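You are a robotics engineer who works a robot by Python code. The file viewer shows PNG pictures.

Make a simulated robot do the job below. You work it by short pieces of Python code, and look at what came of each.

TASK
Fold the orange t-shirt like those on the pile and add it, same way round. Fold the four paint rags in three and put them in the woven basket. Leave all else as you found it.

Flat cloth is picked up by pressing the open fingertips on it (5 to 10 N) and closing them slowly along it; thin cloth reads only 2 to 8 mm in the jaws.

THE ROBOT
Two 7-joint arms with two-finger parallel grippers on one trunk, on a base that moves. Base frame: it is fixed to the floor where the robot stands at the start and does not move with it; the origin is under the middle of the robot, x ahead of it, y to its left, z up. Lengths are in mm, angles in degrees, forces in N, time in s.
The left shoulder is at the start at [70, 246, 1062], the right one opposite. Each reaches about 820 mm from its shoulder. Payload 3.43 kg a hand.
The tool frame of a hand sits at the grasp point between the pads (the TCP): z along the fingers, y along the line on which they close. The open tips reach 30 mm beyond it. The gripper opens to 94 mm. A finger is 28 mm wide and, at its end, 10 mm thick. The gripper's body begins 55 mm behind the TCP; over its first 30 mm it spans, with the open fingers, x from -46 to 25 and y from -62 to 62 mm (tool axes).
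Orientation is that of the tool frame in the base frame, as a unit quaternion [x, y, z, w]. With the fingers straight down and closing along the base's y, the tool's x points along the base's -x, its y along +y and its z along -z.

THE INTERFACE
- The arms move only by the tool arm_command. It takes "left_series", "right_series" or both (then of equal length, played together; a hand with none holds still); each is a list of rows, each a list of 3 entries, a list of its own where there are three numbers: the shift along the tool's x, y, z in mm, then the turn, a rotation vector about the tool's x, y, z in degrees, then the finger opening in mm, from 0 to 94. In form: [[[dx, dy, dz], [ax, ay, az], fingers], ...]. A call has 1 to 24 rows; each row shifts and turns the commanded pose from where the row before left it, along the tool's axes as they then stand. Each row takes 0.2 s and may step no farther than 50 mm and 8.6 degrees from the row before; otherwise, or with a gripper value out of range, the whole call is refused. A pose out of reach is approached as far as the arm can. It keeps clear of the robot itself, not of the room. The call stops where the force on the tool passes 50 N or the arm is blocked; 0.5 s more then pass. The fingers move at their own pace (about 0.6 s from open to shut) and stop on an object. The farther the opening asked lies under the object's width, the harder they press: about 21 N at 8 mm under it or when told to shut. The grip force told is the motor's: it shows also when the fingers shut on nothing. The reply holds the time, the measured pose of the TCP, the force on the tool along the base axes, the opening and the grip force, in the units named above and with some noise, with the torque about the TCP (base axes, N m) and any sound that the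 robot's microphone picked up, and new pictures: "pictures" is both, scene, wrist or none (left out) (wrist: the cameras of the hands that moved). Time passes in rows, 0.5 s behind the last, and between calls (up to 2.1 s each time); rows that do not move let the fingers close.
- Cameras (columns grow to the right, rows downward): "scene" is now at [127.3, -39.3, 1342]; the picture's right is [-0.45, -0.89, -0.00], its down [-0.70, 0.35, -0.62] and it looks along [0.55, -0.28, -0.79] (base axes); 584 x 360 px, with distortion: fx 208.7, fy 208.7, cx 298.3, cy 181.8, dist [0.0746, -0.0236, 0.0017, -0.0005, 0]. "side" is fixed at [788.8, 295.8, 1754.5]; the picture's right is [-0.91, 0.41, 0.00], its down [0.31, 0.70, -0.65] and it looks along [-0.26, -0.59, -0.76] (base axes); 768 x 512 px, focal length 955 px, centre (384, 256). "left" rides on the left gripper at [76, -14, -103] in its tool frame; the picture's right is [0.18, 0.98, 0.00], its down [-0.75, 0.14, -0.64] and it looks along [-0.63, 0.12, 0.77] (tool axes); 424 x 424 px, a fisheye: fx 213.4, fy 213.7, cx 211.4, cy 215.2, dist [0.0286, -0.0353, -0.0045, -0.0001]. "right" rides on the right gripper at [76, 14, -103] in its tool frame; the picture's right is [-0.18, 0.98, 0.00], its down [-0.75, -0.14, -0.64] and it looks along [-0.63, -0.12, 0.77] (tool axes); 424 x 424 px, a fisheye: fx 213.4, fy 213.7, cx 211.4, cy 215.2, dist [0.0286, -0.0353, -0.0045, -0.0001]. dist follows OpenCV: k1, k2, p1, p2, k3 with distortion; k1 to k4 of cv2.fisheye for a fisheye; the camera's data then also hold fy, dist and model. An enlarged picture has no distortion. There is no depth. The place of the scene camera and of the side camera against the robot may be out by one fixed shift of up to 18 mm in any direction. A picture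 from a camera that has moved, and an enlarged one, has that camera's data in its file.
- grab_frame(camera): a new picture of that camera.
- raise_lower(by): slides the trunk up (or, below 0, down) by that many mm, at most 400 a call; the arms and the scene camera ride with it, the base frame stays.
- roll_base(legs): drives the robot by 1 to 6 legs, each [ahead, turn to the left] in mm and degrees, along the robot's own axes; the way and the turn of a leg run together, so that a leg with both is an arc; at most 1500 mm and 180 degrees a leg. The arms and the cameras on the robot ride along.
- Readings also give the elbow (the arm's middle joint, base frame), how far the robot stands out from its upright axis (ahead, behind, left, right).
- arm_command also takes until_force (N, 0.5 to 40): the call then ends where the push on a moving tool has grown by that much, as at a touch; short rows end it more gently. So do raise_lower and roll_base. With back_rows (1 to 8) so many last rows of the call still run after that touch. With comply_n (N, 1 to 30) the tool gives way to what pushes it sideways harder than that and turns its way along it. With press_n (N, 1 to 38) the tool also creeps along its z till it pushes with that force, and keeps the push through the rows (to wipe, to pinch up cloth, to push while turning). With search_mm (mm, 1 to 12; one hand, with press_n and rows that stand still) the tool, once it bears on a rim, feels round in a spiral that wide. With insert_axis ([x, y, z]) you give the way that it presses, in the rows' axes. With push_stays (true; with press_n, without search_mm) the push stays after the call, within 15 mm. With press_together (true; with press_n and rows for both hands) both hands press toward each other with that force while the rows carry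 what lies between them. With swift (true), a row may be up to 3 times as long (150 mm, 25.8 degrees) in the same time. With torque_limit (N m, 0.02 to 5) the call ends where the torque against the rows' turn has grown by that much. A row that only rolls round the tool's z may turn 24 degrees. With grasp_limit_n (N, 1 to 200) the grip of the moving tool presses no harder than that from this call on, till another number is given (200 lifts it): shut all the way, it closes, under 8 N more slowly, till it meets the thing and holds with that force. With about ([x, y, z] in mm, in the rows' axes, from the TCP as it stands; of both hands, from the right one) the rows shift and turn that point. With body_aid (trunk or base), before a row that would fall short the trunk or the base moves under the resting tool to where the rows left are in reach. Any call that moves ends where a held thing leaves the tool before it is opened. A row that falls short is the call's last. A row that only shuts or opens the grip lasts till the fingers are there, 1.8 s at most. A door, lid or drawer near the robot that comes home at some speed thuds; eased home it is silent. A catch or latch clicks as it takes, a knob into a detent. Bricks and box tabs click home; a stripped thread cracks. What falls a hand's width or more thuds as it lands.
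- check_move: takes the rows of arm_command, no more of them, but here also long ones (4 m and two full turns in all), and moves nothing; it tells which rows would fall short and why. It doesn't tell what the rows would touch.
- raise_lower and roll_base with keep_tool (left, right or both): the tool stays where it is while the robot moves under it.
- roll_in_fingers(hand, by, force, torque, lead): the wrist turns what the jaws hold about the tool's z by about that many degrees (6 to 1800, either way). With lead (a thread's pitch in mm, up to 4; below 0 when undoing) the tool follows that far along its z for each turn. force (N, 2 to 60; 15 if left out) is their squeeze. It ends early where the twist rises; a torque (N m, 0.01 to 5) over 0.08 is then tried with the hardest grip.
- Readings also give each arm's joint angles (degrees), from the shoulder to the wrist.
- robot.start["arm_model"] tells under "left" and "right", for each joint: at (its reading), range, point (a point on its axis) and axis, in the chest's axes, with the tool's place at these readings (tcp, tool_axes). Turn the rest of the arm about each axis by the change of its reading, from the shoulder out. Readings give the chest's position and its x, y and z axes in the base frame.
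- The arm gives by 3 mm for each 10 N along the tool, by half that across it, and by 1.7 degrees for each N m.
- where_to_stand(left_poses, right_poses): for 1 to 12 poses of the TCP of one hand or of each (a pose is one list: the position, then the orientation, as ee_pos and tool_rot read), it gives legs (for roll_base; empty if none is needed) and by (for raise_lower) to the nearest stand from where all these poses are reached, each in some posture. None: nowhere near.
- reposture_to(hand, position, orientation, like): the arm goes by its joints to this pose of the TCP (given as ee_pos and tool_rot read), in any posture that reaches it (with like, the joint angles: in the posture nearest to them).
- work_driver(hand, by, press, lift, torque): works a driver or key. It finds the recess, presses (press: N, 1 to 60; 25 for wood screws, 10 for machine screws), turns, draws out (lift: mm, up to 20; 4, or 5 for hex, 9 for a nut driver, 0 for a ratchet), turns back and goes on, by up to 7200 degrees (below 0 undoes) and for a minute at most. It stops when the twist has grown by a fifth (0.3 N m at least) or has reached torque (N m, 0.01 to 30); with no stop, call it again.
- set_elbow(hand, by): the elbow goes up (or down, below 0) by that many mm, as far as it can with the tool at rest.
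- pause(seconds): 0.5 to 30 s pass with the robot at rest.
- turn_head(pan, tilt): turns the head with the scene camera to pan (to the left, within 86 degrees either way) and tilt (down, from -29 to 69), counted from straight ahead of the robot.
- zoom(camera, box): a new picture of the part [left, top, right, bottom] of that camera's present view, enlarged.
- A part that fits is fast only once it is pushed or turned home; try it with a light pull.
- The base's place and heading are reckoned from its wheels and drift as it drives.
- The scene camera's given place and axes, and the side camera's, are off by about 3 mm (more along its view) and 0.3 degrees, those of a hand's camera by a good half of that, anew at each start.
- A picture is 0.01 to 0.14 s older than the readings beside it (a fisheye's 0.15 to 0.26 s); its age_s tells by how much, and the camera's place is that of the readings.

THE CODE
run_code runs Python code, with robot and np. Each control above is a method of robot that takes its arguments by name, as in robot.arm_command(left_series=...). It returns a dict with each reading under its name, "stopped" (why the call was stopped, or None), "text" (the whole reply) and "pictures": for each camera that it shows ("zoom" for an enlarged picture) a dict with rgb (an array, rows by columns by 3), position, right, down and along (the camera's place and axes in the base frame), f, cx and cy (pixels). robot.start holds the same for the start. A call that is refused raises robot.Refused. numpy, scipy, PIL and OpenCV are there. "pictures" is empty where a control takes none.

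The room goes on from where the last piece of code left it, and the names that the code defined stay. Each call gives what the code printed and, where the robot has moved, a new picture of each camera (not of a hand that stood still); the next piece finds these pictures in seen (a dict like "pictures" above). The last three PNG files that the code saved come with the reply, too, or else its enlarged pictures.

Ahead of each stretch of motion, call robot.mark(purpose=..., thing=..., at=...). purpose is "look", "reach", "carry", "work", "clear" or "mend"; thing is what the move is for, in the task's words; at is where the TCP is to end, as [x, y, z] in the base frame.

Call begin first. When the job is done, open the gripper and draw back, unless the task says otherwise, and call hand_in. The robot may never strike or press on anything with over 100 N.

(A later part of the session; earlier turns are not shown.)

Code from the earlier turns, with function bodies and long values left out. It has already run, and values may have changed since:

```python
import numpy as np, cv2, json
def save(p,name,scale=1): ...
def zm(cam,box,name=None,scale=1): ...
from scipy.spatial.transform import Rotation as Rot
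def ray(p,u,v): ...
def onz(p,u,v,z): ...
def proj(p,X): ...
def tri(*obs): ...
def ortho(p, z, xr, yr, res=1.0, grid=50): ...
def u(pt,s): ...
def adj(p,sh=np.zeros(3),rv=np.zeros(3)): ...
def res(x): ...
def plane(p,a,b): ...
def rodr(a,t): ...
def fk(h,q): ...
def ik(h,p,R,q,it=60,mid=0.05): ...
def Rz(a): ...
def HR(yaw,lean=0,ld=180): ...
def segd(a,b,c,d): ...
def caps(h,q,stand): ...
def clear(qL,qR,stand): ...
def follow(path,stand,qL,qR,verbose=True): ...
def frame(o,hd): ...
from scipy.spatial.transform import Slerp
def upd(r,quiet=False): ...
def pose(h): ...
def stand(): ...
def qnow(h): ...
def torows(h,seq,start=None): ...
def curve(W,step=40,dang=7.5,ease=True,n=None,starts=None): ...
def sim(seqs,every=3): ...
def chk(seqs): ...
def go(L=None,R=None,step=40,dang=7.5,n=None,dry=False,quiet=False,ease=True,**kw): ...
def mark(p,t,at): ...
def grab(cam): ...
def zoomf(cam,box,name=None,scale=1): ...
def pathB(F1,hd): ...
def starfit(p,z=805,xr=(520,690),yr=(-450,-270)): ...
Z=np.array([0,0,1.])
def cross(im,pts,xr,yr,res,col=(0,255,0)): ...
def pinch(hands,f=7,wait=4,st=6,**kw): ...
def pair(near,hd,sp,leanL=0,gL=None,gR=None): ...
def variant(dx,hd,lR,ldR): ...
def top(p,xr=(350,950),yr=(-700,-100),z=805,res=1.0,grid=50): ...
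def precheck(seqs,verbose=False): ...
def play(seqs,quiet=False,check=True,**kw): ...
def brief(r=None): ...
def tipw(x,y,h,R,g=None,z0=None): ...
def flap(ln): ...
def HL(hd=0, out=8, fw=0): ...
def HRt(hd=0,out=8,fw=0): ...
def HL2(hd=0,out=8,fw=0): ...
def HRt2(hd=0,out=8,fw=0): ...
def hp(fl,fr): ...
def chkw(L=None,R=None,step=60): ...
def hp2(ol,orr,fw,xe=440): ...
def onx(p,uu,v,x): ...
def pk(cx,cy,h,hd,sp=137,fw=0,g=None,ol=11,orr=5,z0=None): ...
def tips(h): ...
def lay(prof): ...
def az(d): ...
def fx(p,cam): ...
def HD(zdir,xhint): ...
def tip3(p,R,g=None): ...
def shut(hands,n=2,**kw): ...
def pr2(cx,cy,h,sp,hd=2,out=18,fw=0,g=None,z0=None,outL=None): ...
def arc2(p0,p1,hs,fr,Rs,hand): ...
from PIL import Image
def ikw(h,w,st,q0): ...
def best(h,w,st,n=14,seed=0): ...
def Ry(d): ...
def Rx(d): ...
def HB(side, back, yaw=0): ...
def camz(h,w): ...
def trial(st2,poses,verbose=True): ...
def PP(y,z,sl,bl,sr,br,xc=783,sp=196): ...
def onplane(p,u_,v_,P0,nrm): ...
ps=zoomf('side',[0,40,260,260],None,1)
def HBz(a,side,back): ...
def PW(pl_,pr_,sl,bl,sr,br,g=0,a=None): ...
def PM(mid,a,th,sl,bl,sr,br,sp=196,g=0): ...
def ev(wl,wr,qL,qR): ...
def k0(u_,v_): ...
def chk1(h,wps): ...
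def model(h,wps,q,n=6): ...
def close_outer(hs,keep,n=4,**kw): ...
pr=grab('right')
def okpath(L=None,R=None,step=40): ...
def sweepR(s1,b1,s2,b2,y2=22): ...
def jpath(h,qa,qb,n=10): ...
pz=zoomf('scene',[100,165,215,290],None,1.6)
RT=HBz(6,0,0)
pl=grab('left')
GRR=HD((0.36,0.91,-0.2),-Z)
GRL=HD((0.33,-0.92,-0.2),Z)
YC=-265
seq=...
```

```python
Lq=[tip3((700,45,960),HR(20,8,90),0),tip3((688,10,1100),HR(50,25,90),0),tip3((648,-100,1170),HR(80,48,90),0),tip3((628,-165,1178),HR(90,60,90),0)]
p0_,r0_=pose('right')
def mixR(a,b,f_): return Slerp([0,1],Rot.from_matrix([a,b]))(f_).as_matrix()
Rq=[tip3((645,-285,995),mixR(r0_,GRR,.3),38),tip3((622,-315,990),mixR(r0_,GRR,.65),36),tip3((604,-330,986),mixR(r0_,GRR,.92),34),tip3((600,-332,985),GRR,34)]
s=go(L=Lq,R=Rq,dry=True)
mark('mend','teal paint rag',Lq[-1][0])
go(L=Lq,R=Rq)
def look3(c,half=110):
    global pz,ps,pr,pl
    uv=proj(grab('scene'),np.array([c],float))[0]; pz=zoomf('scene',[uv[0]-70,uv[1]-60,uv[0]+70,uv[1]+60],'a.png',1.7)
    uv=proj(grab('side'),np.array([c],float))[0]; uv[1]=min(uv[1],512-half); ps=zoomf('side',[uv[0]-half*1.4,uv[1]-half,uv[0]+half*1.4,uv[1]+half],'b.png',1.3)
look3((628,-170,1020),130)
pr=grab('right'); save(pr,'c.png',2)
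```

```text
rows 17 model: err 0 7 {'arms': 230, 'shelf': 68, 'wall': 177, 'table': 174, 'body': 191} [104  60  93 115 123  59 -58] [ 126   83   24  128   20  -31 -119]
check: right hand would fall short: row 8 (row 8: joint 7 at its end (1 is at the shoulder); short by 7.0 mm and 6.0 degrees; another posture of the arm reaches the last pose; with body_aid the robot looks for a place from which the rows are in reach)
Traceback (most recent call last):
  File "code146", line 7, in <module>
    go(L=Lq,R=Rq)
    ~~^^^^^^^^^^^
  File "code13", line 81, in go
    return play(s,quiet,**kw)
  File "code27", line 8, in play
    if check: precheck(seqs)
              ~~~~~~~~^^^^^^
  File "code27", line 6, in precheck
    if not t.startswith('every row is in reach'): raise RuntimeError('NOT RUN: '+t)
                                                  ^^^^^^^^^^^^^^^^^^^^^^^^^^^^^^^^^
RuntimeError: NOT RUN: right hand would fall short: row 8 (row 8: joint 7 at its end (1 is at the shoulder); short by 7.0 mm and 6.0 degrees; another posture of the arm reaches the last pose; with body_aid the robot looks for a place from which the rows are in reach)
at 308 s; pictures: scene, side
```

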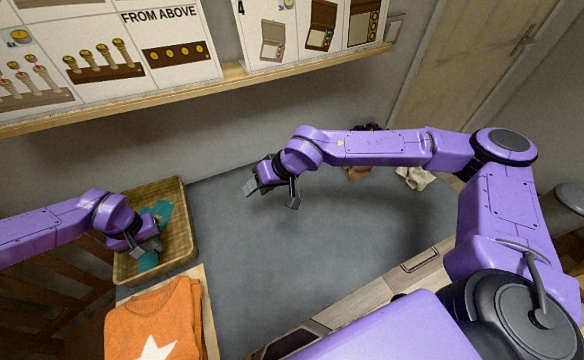

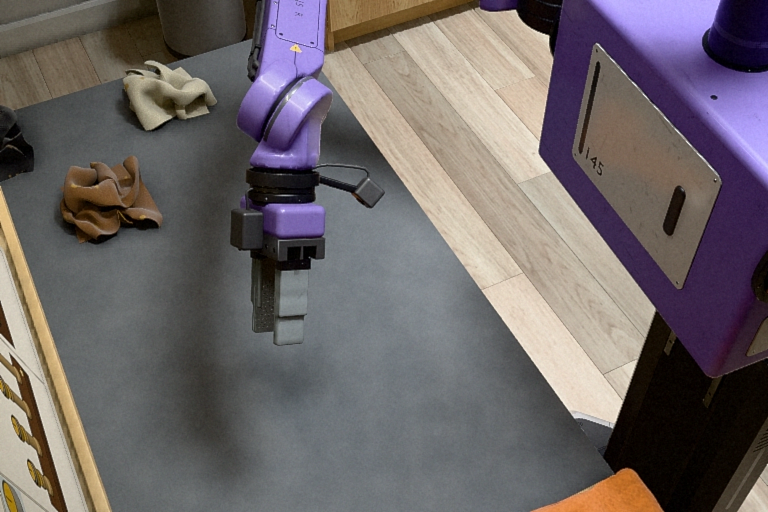

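```python
def look3(c,half=110):
    global pz,ps,pr,pl
    uv=proj(grab('scene'),np.array([c],float))[0]; pz=zoomf('scene',[uv[0]-70,uv[1]-60,uv[0]+70,uv[1]+60],'a.png',1.7)
    uv=proj(grab('side'),np.array([c],float))[0]; uv[1]=min(uv[1],512-half); ps=zoomf('side',[uv[0]-half*1.4,uv[1]-half,uv[0]+half*1.4,uv[1]+half],'b.png',1.3)
okR=None
for roll in (20,35,50,65):
    mid=GRR@Rz(roll) 
    if np.degrees((Rot.from_matrix(mid).inv()*Rot.from_matrix(r0_)).magnitude())>np.degrees((Rot.from_matrix(GRR@Rz(-roll)).inv()*Rot.from_matrix(r0_)).magnitude()): mid=GRR@Rz(-roll)
    Rq=[tip3((645,-285,995),mixR(r0_,mid,.45),38),tip3((622,-315,990),mixR(r0_,mid,.9),36),tip3((604,-330,986),mixR(mid,GRR,.6),34),tip3((600,-332,985),GRR,34)]
    n=okpath(Lq,Rq); print(roll,n)
    if n and okR is None: okR=Rq
Rq=okR
s=go(L=Lq,R=Rq,dry=True)
mark('mend','teal paint rag',Lq[-1][0])
go(L=Lq,R=Rq)
look3((628,-170,1020),130)
pr=grab('right'); save(pr,'c.png',2)
```

```text
20 0
35 0
50 0
65 0
rows 17 model: err 0 0 {'arms': 86, 'shelf': 68, 'wall': 177, 'table': 231, 'body': 190} [104  60  93 115 123  59 -58] [  88   56   90  124   69   58 -133]
check: every row is in reach
t=311.5 stopped=None
  l p=[627.6, -139.5, 1192.8] F=[-0.3, 1.7, -1.8] grip=2.8 gf=21
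  r p=[649.6, -266.7, 1022.3] F=[-1.3, -0.4, -0.2] grip=40.3 gf=0
at 312 s; pictures: scene, left, side, a.png, b.png, c.png
```

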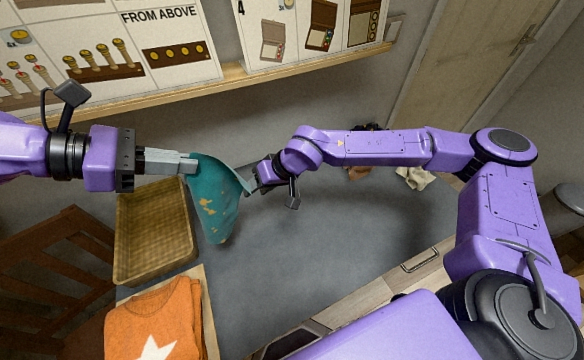

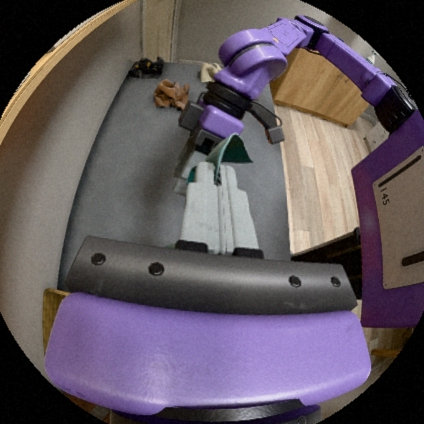

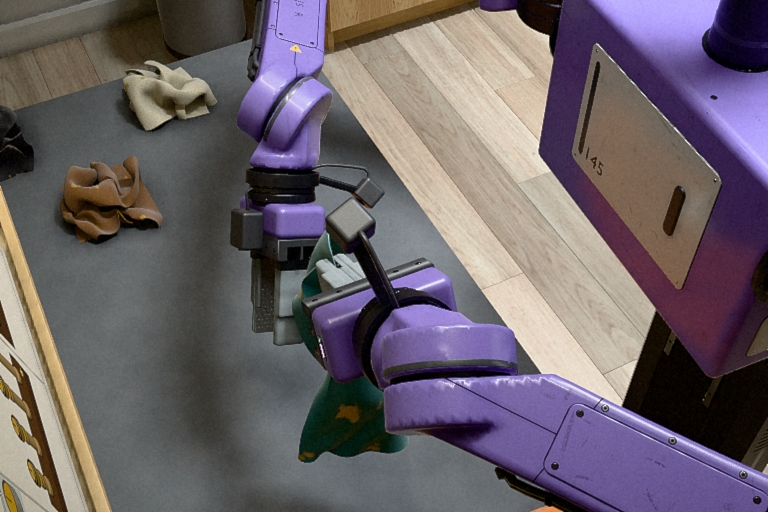

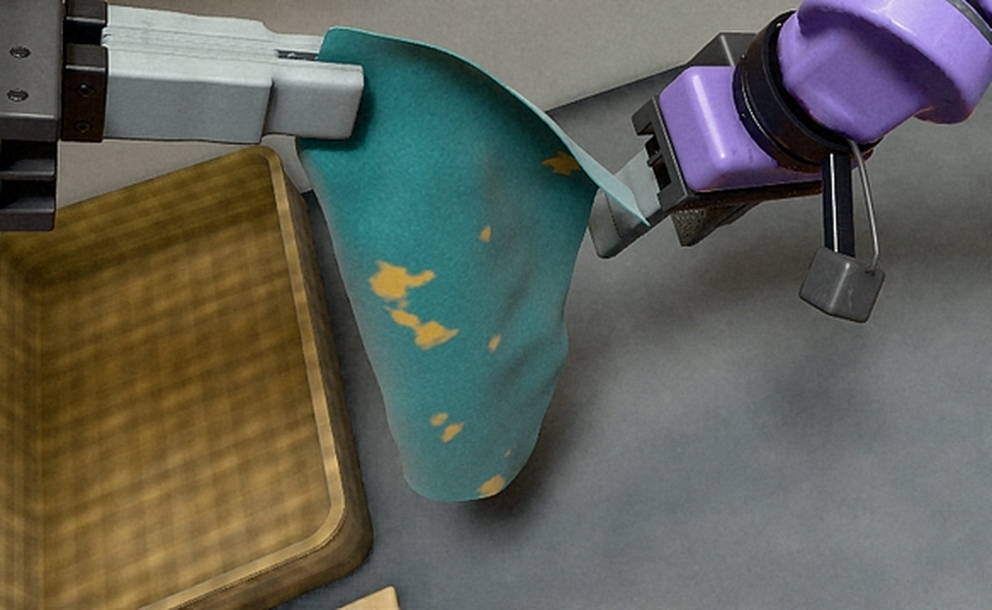

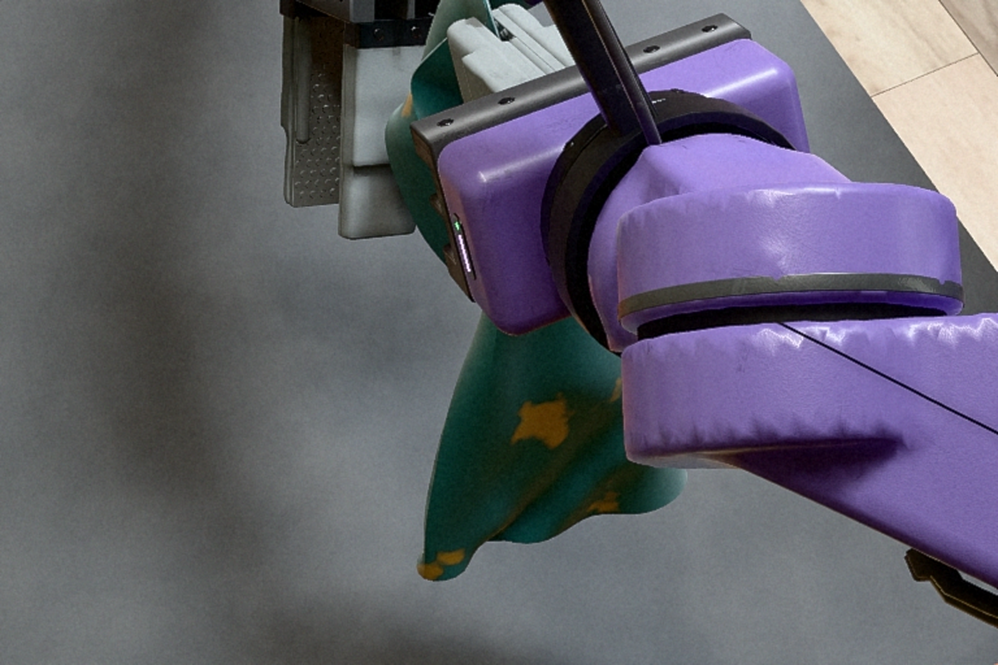

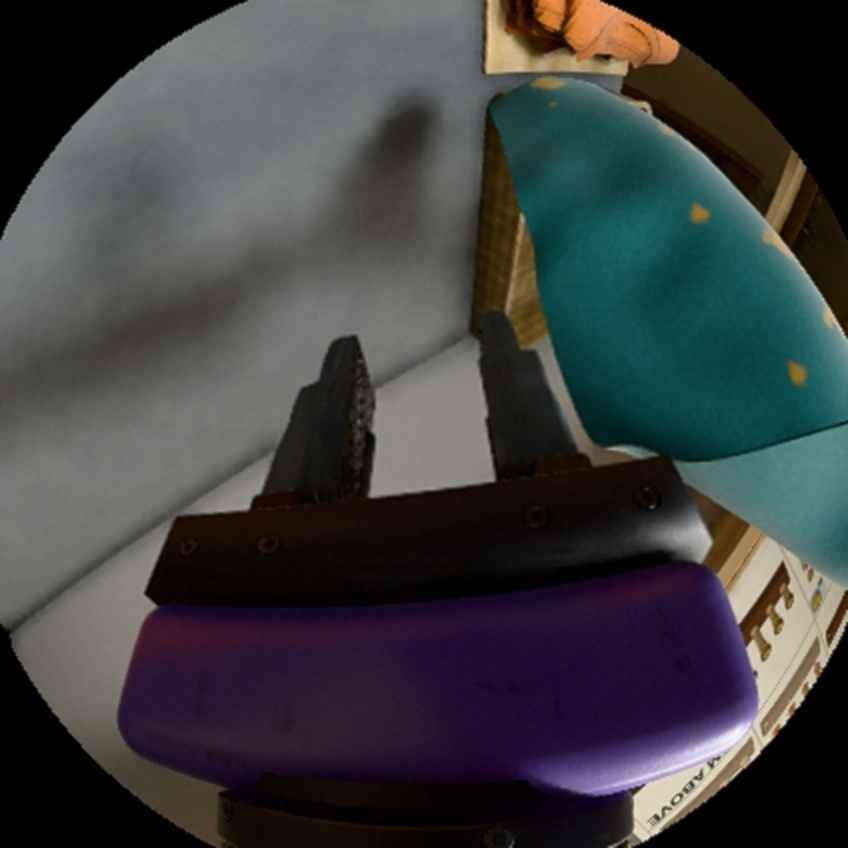

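```python
pz=zoomf('scene',[205,160,275,220],'a.png',1.6)
plz=zoomf('left',[190,115,280,205],'b.png',2)
prz=zoomf('right',[270,150,424,304],'c.png',2)
```

```text
at 315 s; pictures: a.png, b.png, c.png
```

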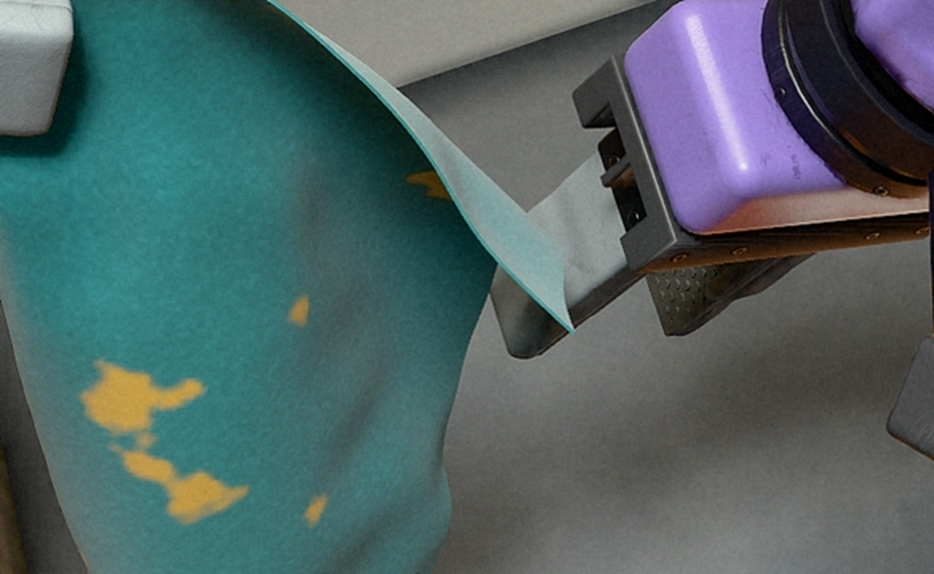

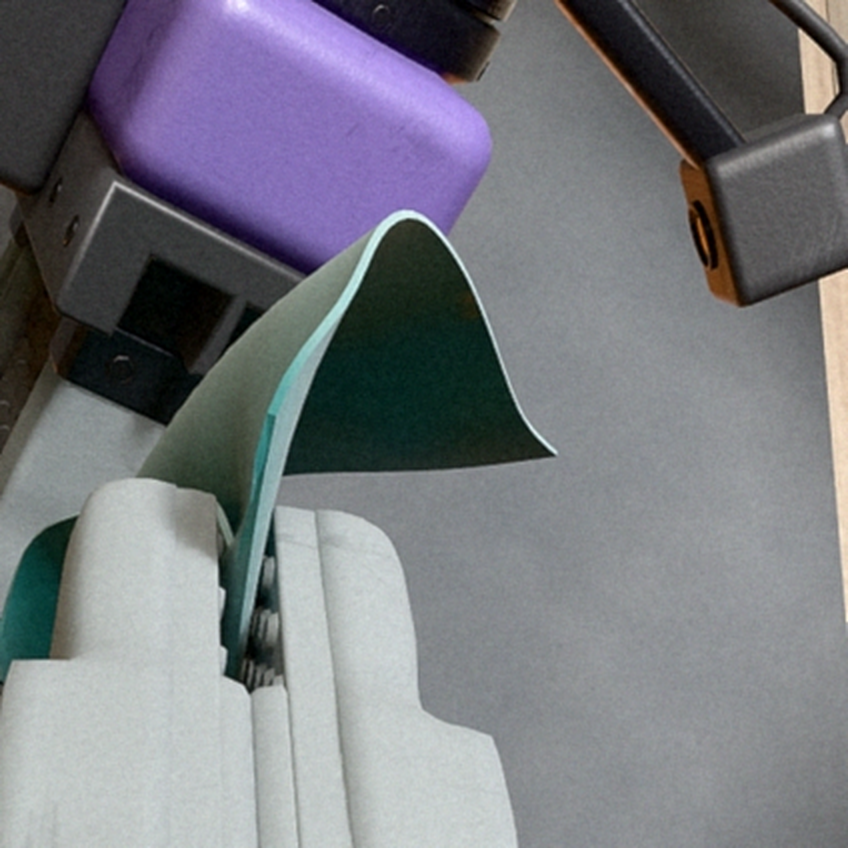

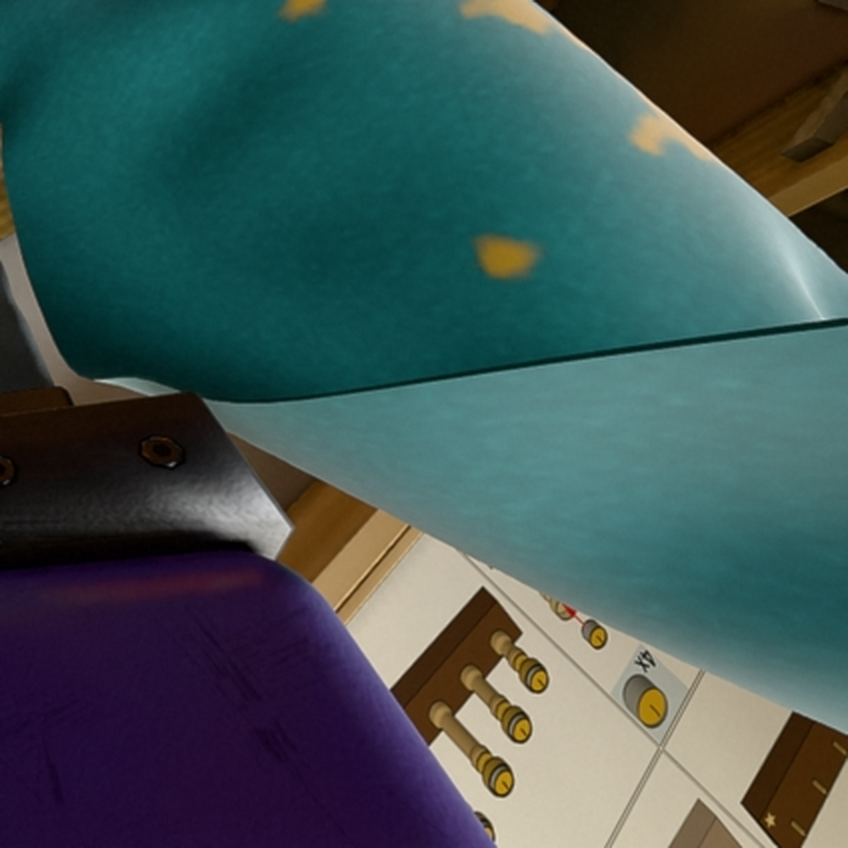

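```python
B_=tri((pz,573/1.6,331/1.6),(plz,556/2,456/2)); print('corner',B_, 'left tips',tips('left').round())
def epi(pa,ua,va,pb,pts):
    """best match of one pixel in picture a among a polyline in picture b"""
    best_=None
    for (a0,a1),(b0,b1) in zip(pts[:-1],pts[1:]):
        for f_ in np.linspace(0,1,30):
            X,e=tri((pa,ua,va),(pb,a0+(b0-a0)*f_,a1+(b1-a1)*f_))
            if best_ is None or e[0]<best_[1]: best_=(X,e[0])
    return best_
side_l=[(556/2,456/2),(520/2,415/2),(500/2,360/2),(470/2,280/2),(430/2,222/2),(400/2,213/2),(370/2,240/2),(340/2,310/2),(280/2,390/2)]
for q in ((510,272),(460,212),(410,130),(330,50)): print('side edge',epi(pz,q[0]/1.6,q[1]/1.6,plz,side_l))
low_l=[(556/2,456/2),(470/2,469/2),(285/2,475/2)]
for q in ((566,290),(555,240)): print('low edge',epi(pz,q[0]/1.6,q[1]/1.6,plz,low_l))
```

```text
corner (array([ 572.6, -240.7, 1107.5]), [0.7, 0.7]) left tips [ 628. -165. 1178.]
side edge (array([ 580.2, -231.7, 1123.3]), 0.0)
side edge (array([ 588.2, -226.2, 1137.3]), 0.0)
side edge (array([ 597.5, -222.2, 1155.2]), 0.0)
side edge (array([ 606.6, -213.1, 1173.9]), 0.0)
low edge (array([ 590.8, -242.1, 1097.6]), 0.0)
low edge (array([ 608.9, -242.9, 1092.1]), 1.2)
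at 315 s; pictures: none, as the robot has not moved
```

```python
GB=HD((0.36,0.92,0.0),-Z)
pre=tip3((635,-325,1104),GB,36)
post=[tip3((667,-232,1108),GB),tip3((618,-340,1175),HR(90,45,-90)),pr2(745,YC,262,222)[1],pr2(510,YC,14,222)[1],pr2(625,YC,13,222,fw=32)[1],pr2(560,YC,0,196,out=2)[1]]
found=[]
for via in ((640,-330,1020),(690,-360,1030),(720,-330,1040),(660,-400,1060),(620,-340,1080)):
    for sd,bk,yw in ((60,25,0),(70,22,0),(80,20,0),(60,40,10),(50,50,20),(70,5,0)):
        m=HBz(yw,sd,bk)
        Rq=[tip3(via,m,38),tip3((np.array(via)+pre[0]+GB[:,2]*30)/2,mixR(m,GB,.5),36),pre]
        n=okpath(None,Rq)
        if n: found.append((n,via,sd,bk,yw,Rq))
print([f_[:5] for f_ in found])
qb,e=ikw('right',pre,stand(),np.radians([100,70,60,125,5,-31,-100.])); print(np.degrees(qb).round(),e)
```

```text
[]
[  98.   85.   68.  127.   21.  -34. -105.] 0.043528997119223874
at 315 s; pictures: scene, side
```

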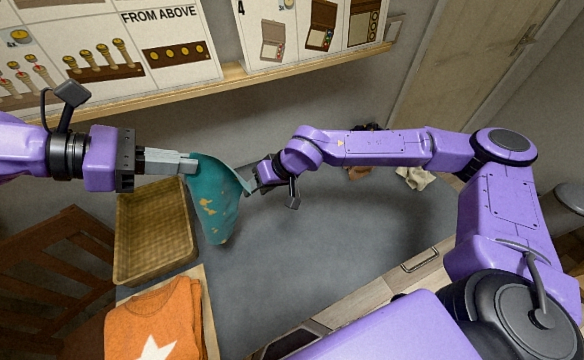

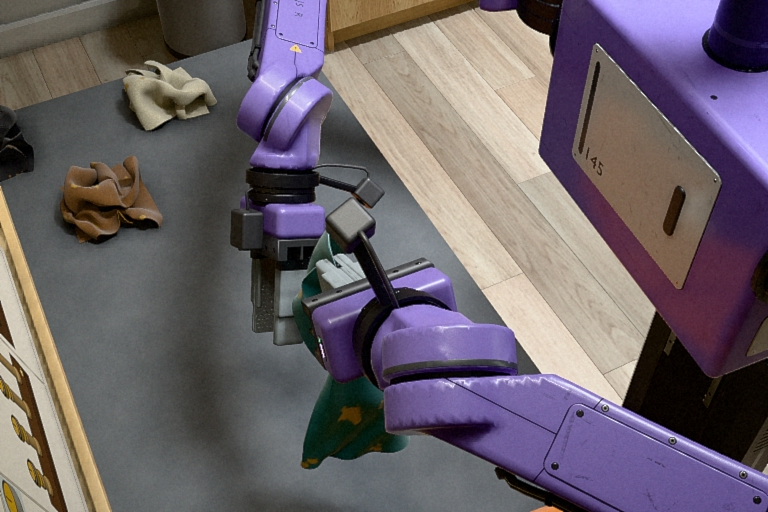

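```python
pre=tip3((628,-345,1104),GB,36)
qb,e=ikw('right',pre,stand(),np.radians([98,85,68,127,21,-34,-105.])); print(np.degrees(qb).round(),e)
jpath('right',qnow('right'),qb)
qb3,e=ikw('right',pre,stand(),np.radians([110,85,60,127,-10,-34,-75.])); print(np.degrees(qb3).round(),e)
jpath('right',qnow('right'),qb3)
```

```text
[  99.   89.   67.  128.   19.  -38. -100.] 0.03827177447324086
0.0 [ 658. -249.  999.] [ 0.31  0.56 -0.77] elbow [ 425. -664. 1172.] {'arms': 86, 'shelf': 133, 'wall': 243, 'table': 309, 'body': 190}
0.1 [ 689. -263. 1012.] [ 0.45  0.58 -0.68] elbow [ 412. -674. 1175.] {'arms': 99, 'shelf': 133, 'wall': 243, 'table': 307, 'body': 211}
0.2 [ 713. -277. 1030.] [ 0.56  0.6  -0.57] elbow [ 397. -684. 1177.] {'arms': 112, 'shelf': 133, 'wall': 232, 'table': 301, 'body': 216}
0.3 [ 728. -291. 1049.] [ 0.63  0.62 -0.46] elbow [ 383. -692. 1178.] {'arms': 126, 'shelf': 133, 'wall': 219, 'table': 294, 'body': 216}
0.4 [ 734. -303. 1068.] [ 0.67  0.66 -0.34] elbow [ 368. -700. 1179.] {'arms': 140, 'shelf': 133, 'wall': 213, 'table': 288, 'body': 216}
0.5 [ 732. -314. 1085.] [ 0.68  0.69 -0.24] elbow [ 352. -706. 1179.] {'arms': 153, 'shelf': 133, 'wall': 216, 'table': 282, 'body': 216}
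0.6 [ 723. -322. 1099.] [ 0.66  0.74 -0.14] elbow [ 336. -712. 1179.] {'arms': 166, 'shelf': 133, 'wall': 225, 'table': 276, 'body': 216}
0.7 [ 707. -329. 1109.] [ 0.61  0.79 -0.07] elbow [ 320. -717. 1178.] {'arms': 172, 'shelf': 133, 'wall': 241, 'table': 269, 'body': 216}
0.8 [ 685. -334. 1113.] [ 0.55  0.84 -0.02] elbow [ 303. -721. 1176.] {'arms': 169, 'shelf': 133, 'wall': 243, 'table': 263, 'body': 216}
0.9 [ 658. -340. 1112.] [0.46 0.89 0.  ] elbow [ 286. -724. 1174.] {'arms': 170, 'shelf': 133, 'wall': 243, 'table': 256, 'body': 216}
1.0 [ 628. -345. 1104.] [ 0.36  0.93 -0.  ] elbow [ 270. -725. 1171.] {'arms': 177, 'shelf': 133, 'wall': 243, 'table': 249, 'body': 216}
[ 104.   89.   62.  128.   19.  -38. -101.] 0.037614634231162895
0.0 [ 658. -249.  999.] [ 0.31  0.56 -0.77] elbow [ 425. -664. 1172.] {'arms': 86, 'shelf': 133, 'wall': 243, 'table': 309, 'body': 190}
0.1 [ 690. -264. 1012.] [ 0.45  0.58 -0.68] elbow [ 412. -674. 1176.] {'arms': 99, 'shelf': 133, 'wall': 243, 'table': 307, 'body': 211}
0.2 [ 713. -279. 1029.] [ 0.56  0.6  -0.58] elbow [ 397. -684. 1179.] {'arms': 113, 'shelf': 133, 'wall': 232, 'table': 301, 'body': 216}
0.3 [ 728. -293. 1048.] [ 0.63  0.62 -0.46] elbow [ 383. -692. 1181.] {'arms': 127, 'shelf': 133, 'wall': 219, 'table': 295, 'body': 216}
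0.4 [ 735. -305. 1067.] [ 0.67  0.65 -0.35] elbow [ 367. -700. 1183.] {'arms': 141, 'shelf': 133, 'wall': 213, 'table': 289, 'body': 216}
0.5 [ 733. -315. 1084.] [ 0.68  0.69 -0.24] elbow [ 352. -706. 1183.] {'arms': 154, 'shelf': 133, 'wall': 216, 'table': 283, 'body': 216}
0.6 [ 723. -324. 1098.] [ 0.66  0.73 -0.15] elbow [ 336. -712. 1183.] {'arms': 167, 'shelf': 133, 'wall': 225, 'table': 277, 'body': 216}
0.7 [ 707. -330. 1108.] [ 0.62  0.78 -0.08] elbow [ 319. -717. 1181.] {'arms': 173, 'shelf': 133, 'wall': 241, 'table': 270, 'body': 216}
0.8 [ 685. -336. 1112.] [ 0.55  0.84 -0.03] elbow [ 303. -721. 1179.] {'arms': 171, 'shelf': 133, 'wall': 243, 'table': 263, 'body': 216}
0.9 [ 658. -340. 1111.] [ 0.46  0.89 -0.  ] elbow [ 286. -724. 1176.] {'arms': 171, 'shelf': 133, 'wall': 243, 'table': 256, 'body': 216}
1.0 [ 628. -345. 1104.] [ 0.36  0.93 -0.  ] elbow [ 270. -725. 1172.] {'arms': 177, 'shelf': 133, 'wall': 243, 'table': 249, 'body': 216}
at 315 s; pictures: none, as the robot has not moved
```

```python
def repos(h,w,q):
    r=robot.reposture_to(hand=h,position=[float(x) for x in w[0]],orientation=[float(x) for x in Rot.from_matrix(w[1]).as_quat()],like=[float(x) for x in np.degrees(q)])
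    upd(r); print(np.degrees(qnow(h)).round())
mark('reach','teal paint rag',pre[0])
repos('right',pre,qb3)
go(L=[tip3((626,-165,1178),HR(145,60,145),0)])
pz=zoomf('scene',[205,130,305,220],'a.png',1.6)
plz=zoomf('left',[170,95,300,225],'b.png',2)
prz=zoomf('right',[130,70,300,240],'c.png',2)
```

```text
t=318.2 stopped=None
  l p=[627.4, -139.5, 1192.7] F=[-0.2, 1.4, -2.2] grip=2.8 gf=21
  r p=[616.9, -373.1, 1104.1] F=[-3.0, -0.1, 0.4] grip=40.3 gf=0
[ 105.   89.   62.  128.   19.  -38. -101.]
t=320.6 stopped=None
  l p=[604.2, -150.6, 1193.2] F=[-0.2, 2.2, -3.0] grip=2.8 gf=21
  r p=[617.0, -372.9, 1103.9] F=[-3.4, 0.0, 0.7] grip=40.3 gf=0
at 321 s; pictures: scene, right, left, side, a.png, b.png, c.png
```

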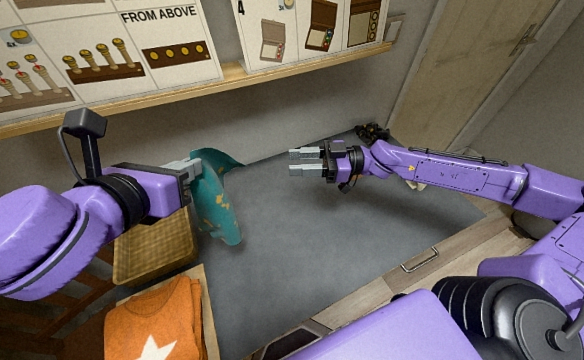

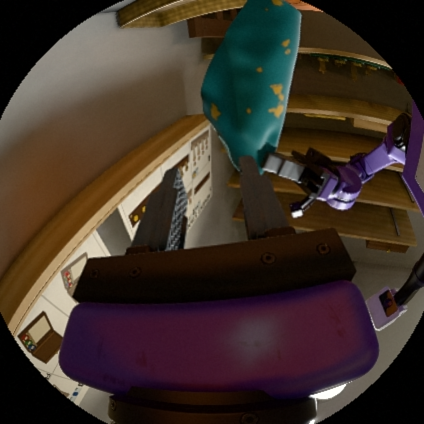

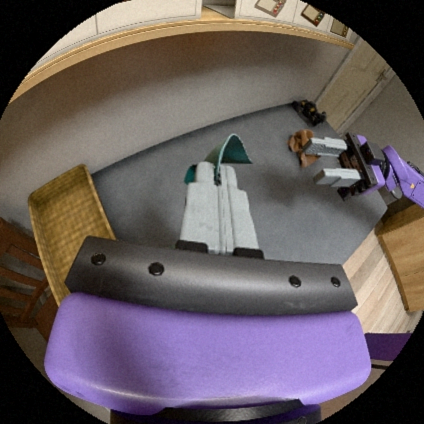

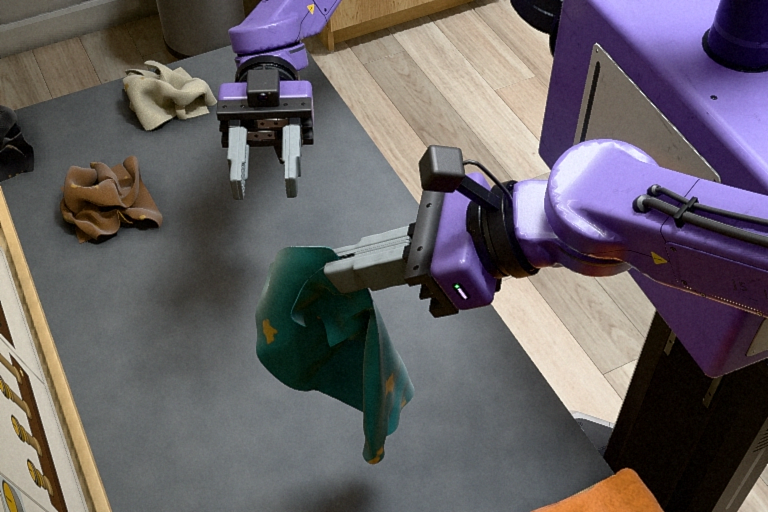

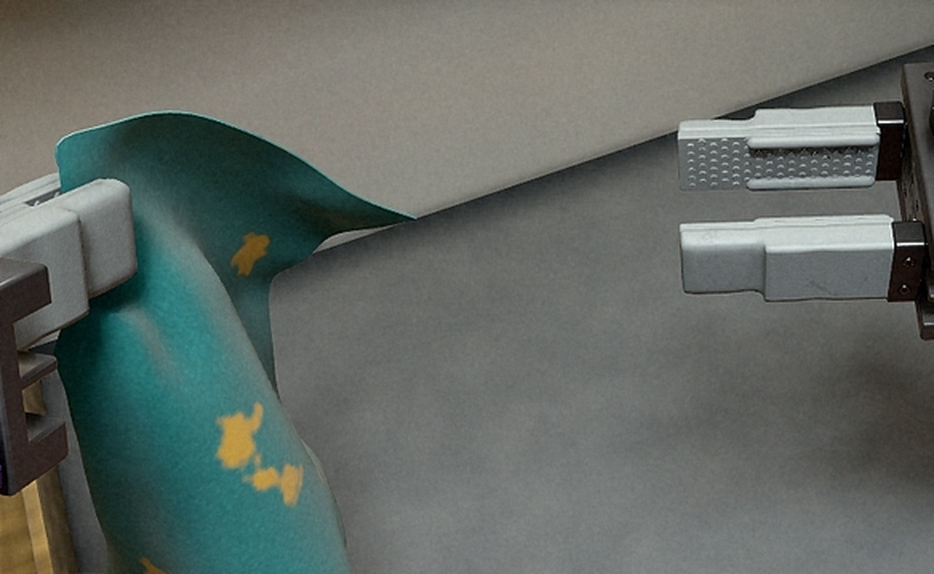

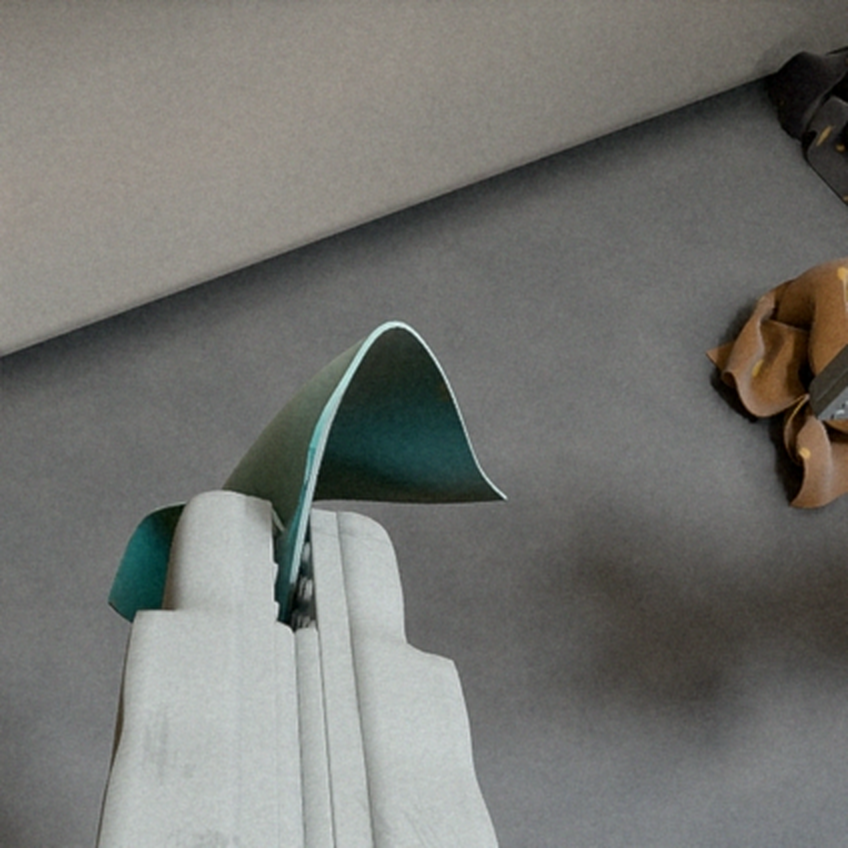

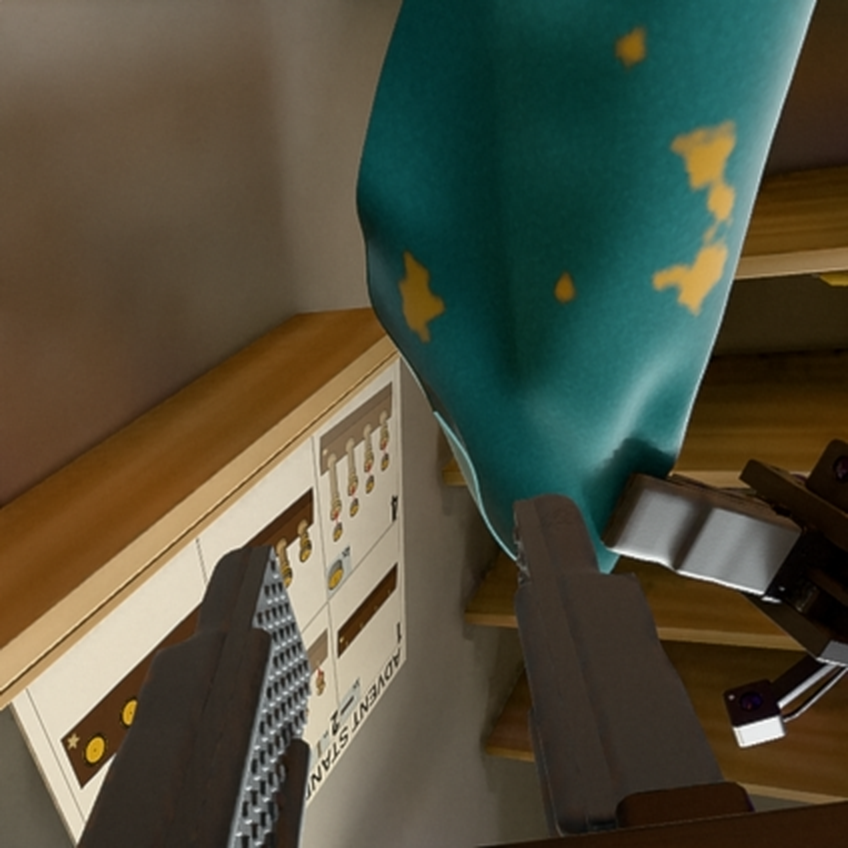

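```python
C1=tri((pz,416/1.6,218/1.6),(plz,507/2,498/2)); print(C1,tri((pz,416/1.6,218/1.6),(plz,507/2,498/2),(prz,435/2,412/2)))
C=C1[0]; bis=np.array([0.36,0.91,0.15]); bis/=np.linalg.norm(bis)
nrm=np.array([-0.83,0.42,-0.3]); xh=np.cross(nrm,bis); xh*=-np.sign(xh[2])
GG=HD(bis,xh); print(GG.round(2))
Rq=[tip3(C-bis*30,GG,34),tip3(C+bis*24,GG,34)]
mark('reach','teal paint rag',Rq[-1][0])
go(R=Rq,step=22,quiet=True)
shut(['right'],1)
pz=zoomf('scene',[205,130,305,220],'a.png',1.6)
plz=zoomf('left',[170,95,300,225],'b.png',2)
```

```text
(array([ 651.2, -253.5, 1111.8]), [2.2, 2.2]) (array([ 654.4, -255.1, 1106.6]), [3.2, 2.9, 1.6])
[[ 0.35 -0.86  0.36]
 [ 0.02  0.39  0.92]
 [-0.94 -0.31  0.15]]
t=323.9 stopped=None
  l p=[604.2, -150.6, 1193.0] F=[0.0, 2.0, -3.0] grip=2.8 gf=21
  r p=[649.0, -258.8, 1111.0] F=[-2.8, -0.3, 0.0] grip=1.9 gf=21
at 324 s; pictures: scene, right, side, a.png, b.png
```

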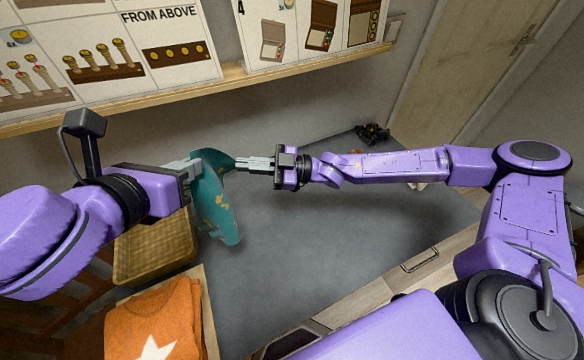

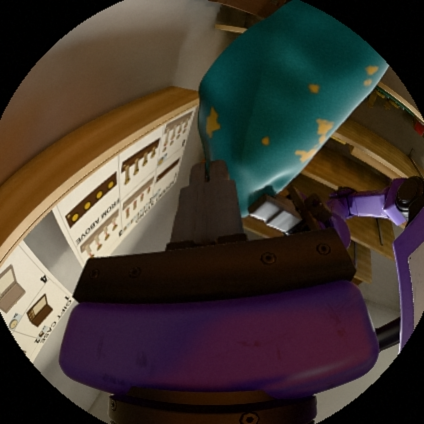

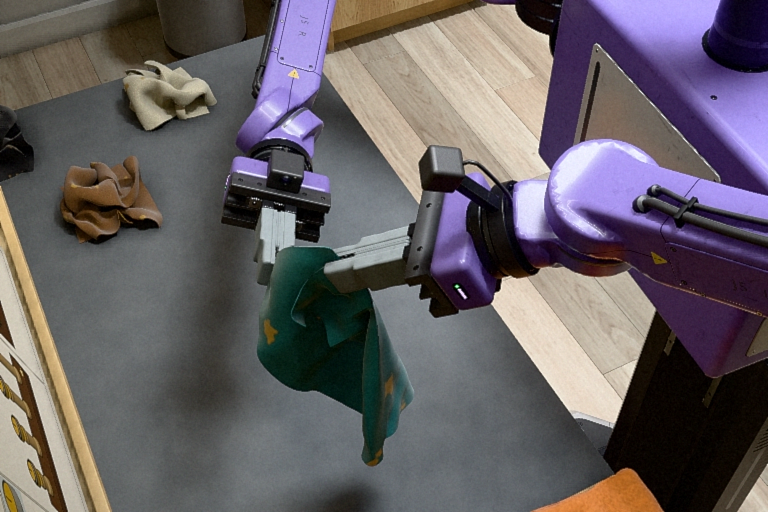

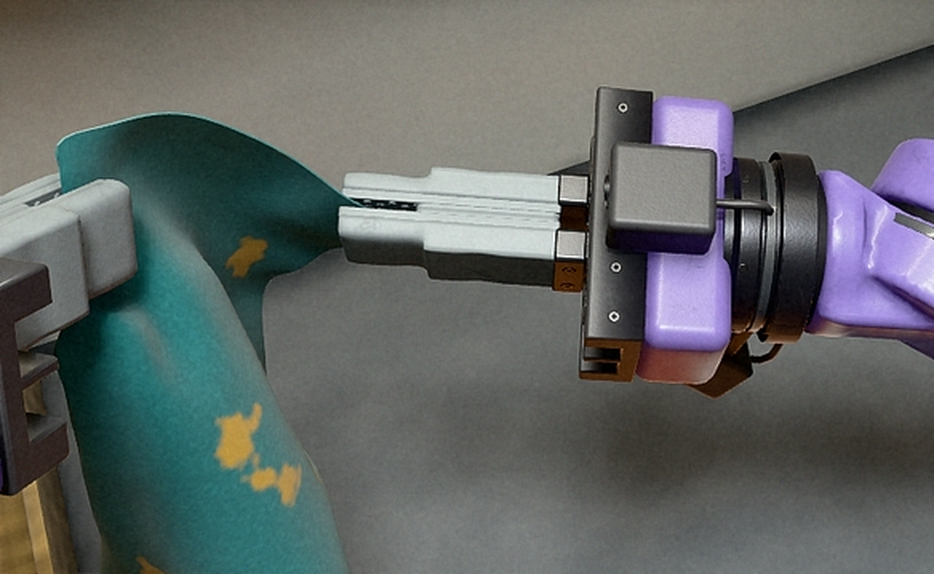

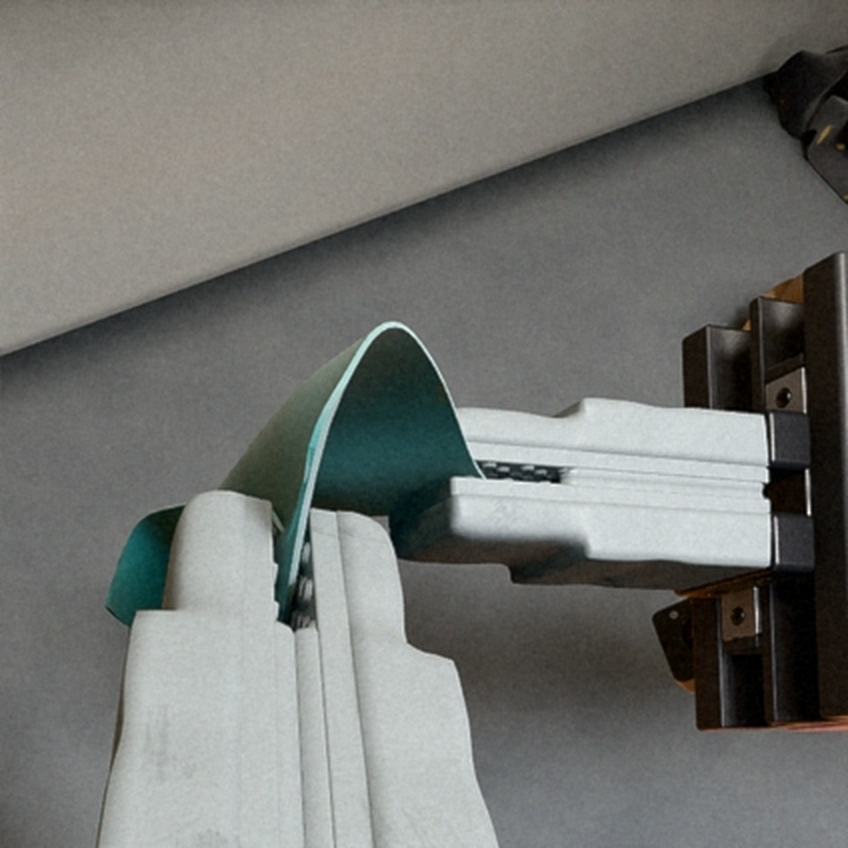

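```python
pl0,Rl0=pose('left'); pr0,Rr0=pose('right')
RH=HR(90,45,-90)
Lq=[(pl0,Rl0,34),(pl0-Rl0[:,2]*45,Rl0,40),tip3((585,-140,1090),mixR(Rl0,GRL,.6),40),tip3((590,-180,975),GRL,40)]
Rq=[(pr0,Rr0,0),(pr0+[-4,-25,22],mixR(Rr0,RH,.2),0),tip3((635,-320,1170),mixR(Rr0,RH,.75),0),tip3((620,-350,1178),RH,0)]
s=go(L=Lq,R=Rq,dry=True)
mark('carry','teal paint rag',Rq[-1][0])
go(L=Lq,R=Rq)
look3((620,-340,1020),135)
pl=grab('left'); save(pl,'c.png',2)
```

```text
rows 11 model: err 45 0 {'arms': 77, 'shelf': 154, 'wall': 264, 'table': 164, 'body': 94} [ 89  66  58 134  88 -14 -14] [134  66  65 109  -9 -84 -29]
check: left hand would fall short: row 2, 3, 4, 5, 6, 7, 8, 9, 10, 11 (row 2: joint 4 at its end (1 is at the shoulder); short by 11.0 mm and 0.0 degrees; another posture of the arm reaches the last pose; with body_aid the robot looks for a place from which the rows are in reach)
Traceback (most recent call last):
  File "code154", line 7, in <module>
    go(L=Lq,R=Rq)
    ~~^^^^^^^^^^^
  File "code13", line 81, in go
    return play(s,quiet,**kw)
  File "code27", line 8, in play
    if check: precheck(seqs)
              ~~~~~~~~^^^^^^
  File "code27", line 6, in precheck
    if not t.startswith('every row is in reach'): raise RuntimeError('NOT RUN: '+t)
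                                                  ^^^^^^^^^^^^^^^^^^^^^^^^^^^^^^^^^
RuntimeError: NOT RUN: left hand would fall short: row 2, 3, 4, 5, 6, 7, 8, 9, 10, 11 (row 2: joint 4 at its end (1 is at the shoulder); short by 11.0 mm and 0.0 degrees; another posture of the arm reaches the last pose; with body_aid the robot looks for a place from which the rows are in reach)
at 324 s; pictures: scene, side
```

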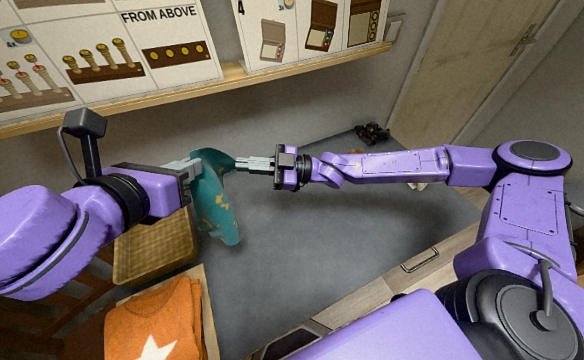

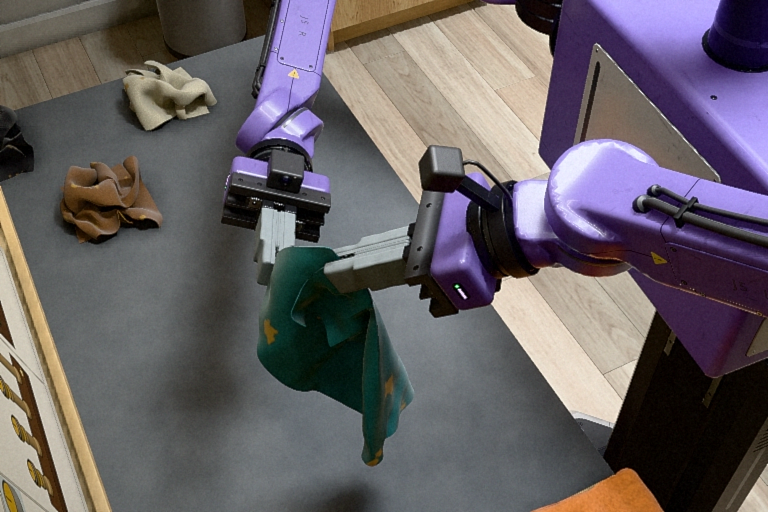

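```python
Lq=[(pl0,Rl0,34),tip3((632,-140,1180),HR(128,62,128),40),tip3((628,-135,1090),mixR(HR(120,62,120),GRL,.6),40),tip3((600,-185,978),GRL,40)]
s=go(L=Lq,R=Rq,dry=True)
mark('carry','teal paint rag',Rq[-1][0])
go(L=Lq,R=Rq)
look3((620,-340,1020),135)
pl=grab('left'); save(pl,'c.png',2)
```

```text
rows 12 model: err 0 0 {'arms': 77, 'shelf': 154, 'wall': 264, 'table': 167, 'body': 102} [ 50  68 101 132 115   4 -56] [133  66  66 109  -9 -85 -29]
check: every row is in reach
t=325.9 stopped=stopped in row 7 (left hand): the arm was blocked (forearm on something outside); the commanded pose is now the measured one
  l p=[616.1, -116.6, 1178.7] F=[-0.3, 2.2, -2.4] grip=40.0 gf=0
  r p=[640.9, -302.8, 1149.4] F=[-3.1, 0.0, 0.3] grip=1.9 gf=22
  the left forearm leant on something, up to 20 N
  stops so far: 1
  stopped in row 7 (left hand): the arm was blocked (forearm on something outside); the commanded pose is now the measured one
Traceback (most recent call last):
  File "code155", line 4, in <module>
    go(L=Lq,R=Rq)
    ~~^^^^^^^^^^^
  File "code13", line 81, in go
    return play(s,quiet,**kw)
  File "code27", line 18, in play
    if bad and 'until_force' not in kw: raise RuntimeError('move ended early')
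                                        ^^^^^^^^^^^^^^^^^^^^^^^^^^^^^^^^^^^^^^
RuntimeError: move ended early
at 326 s; pictures: scene, right, left, side
```

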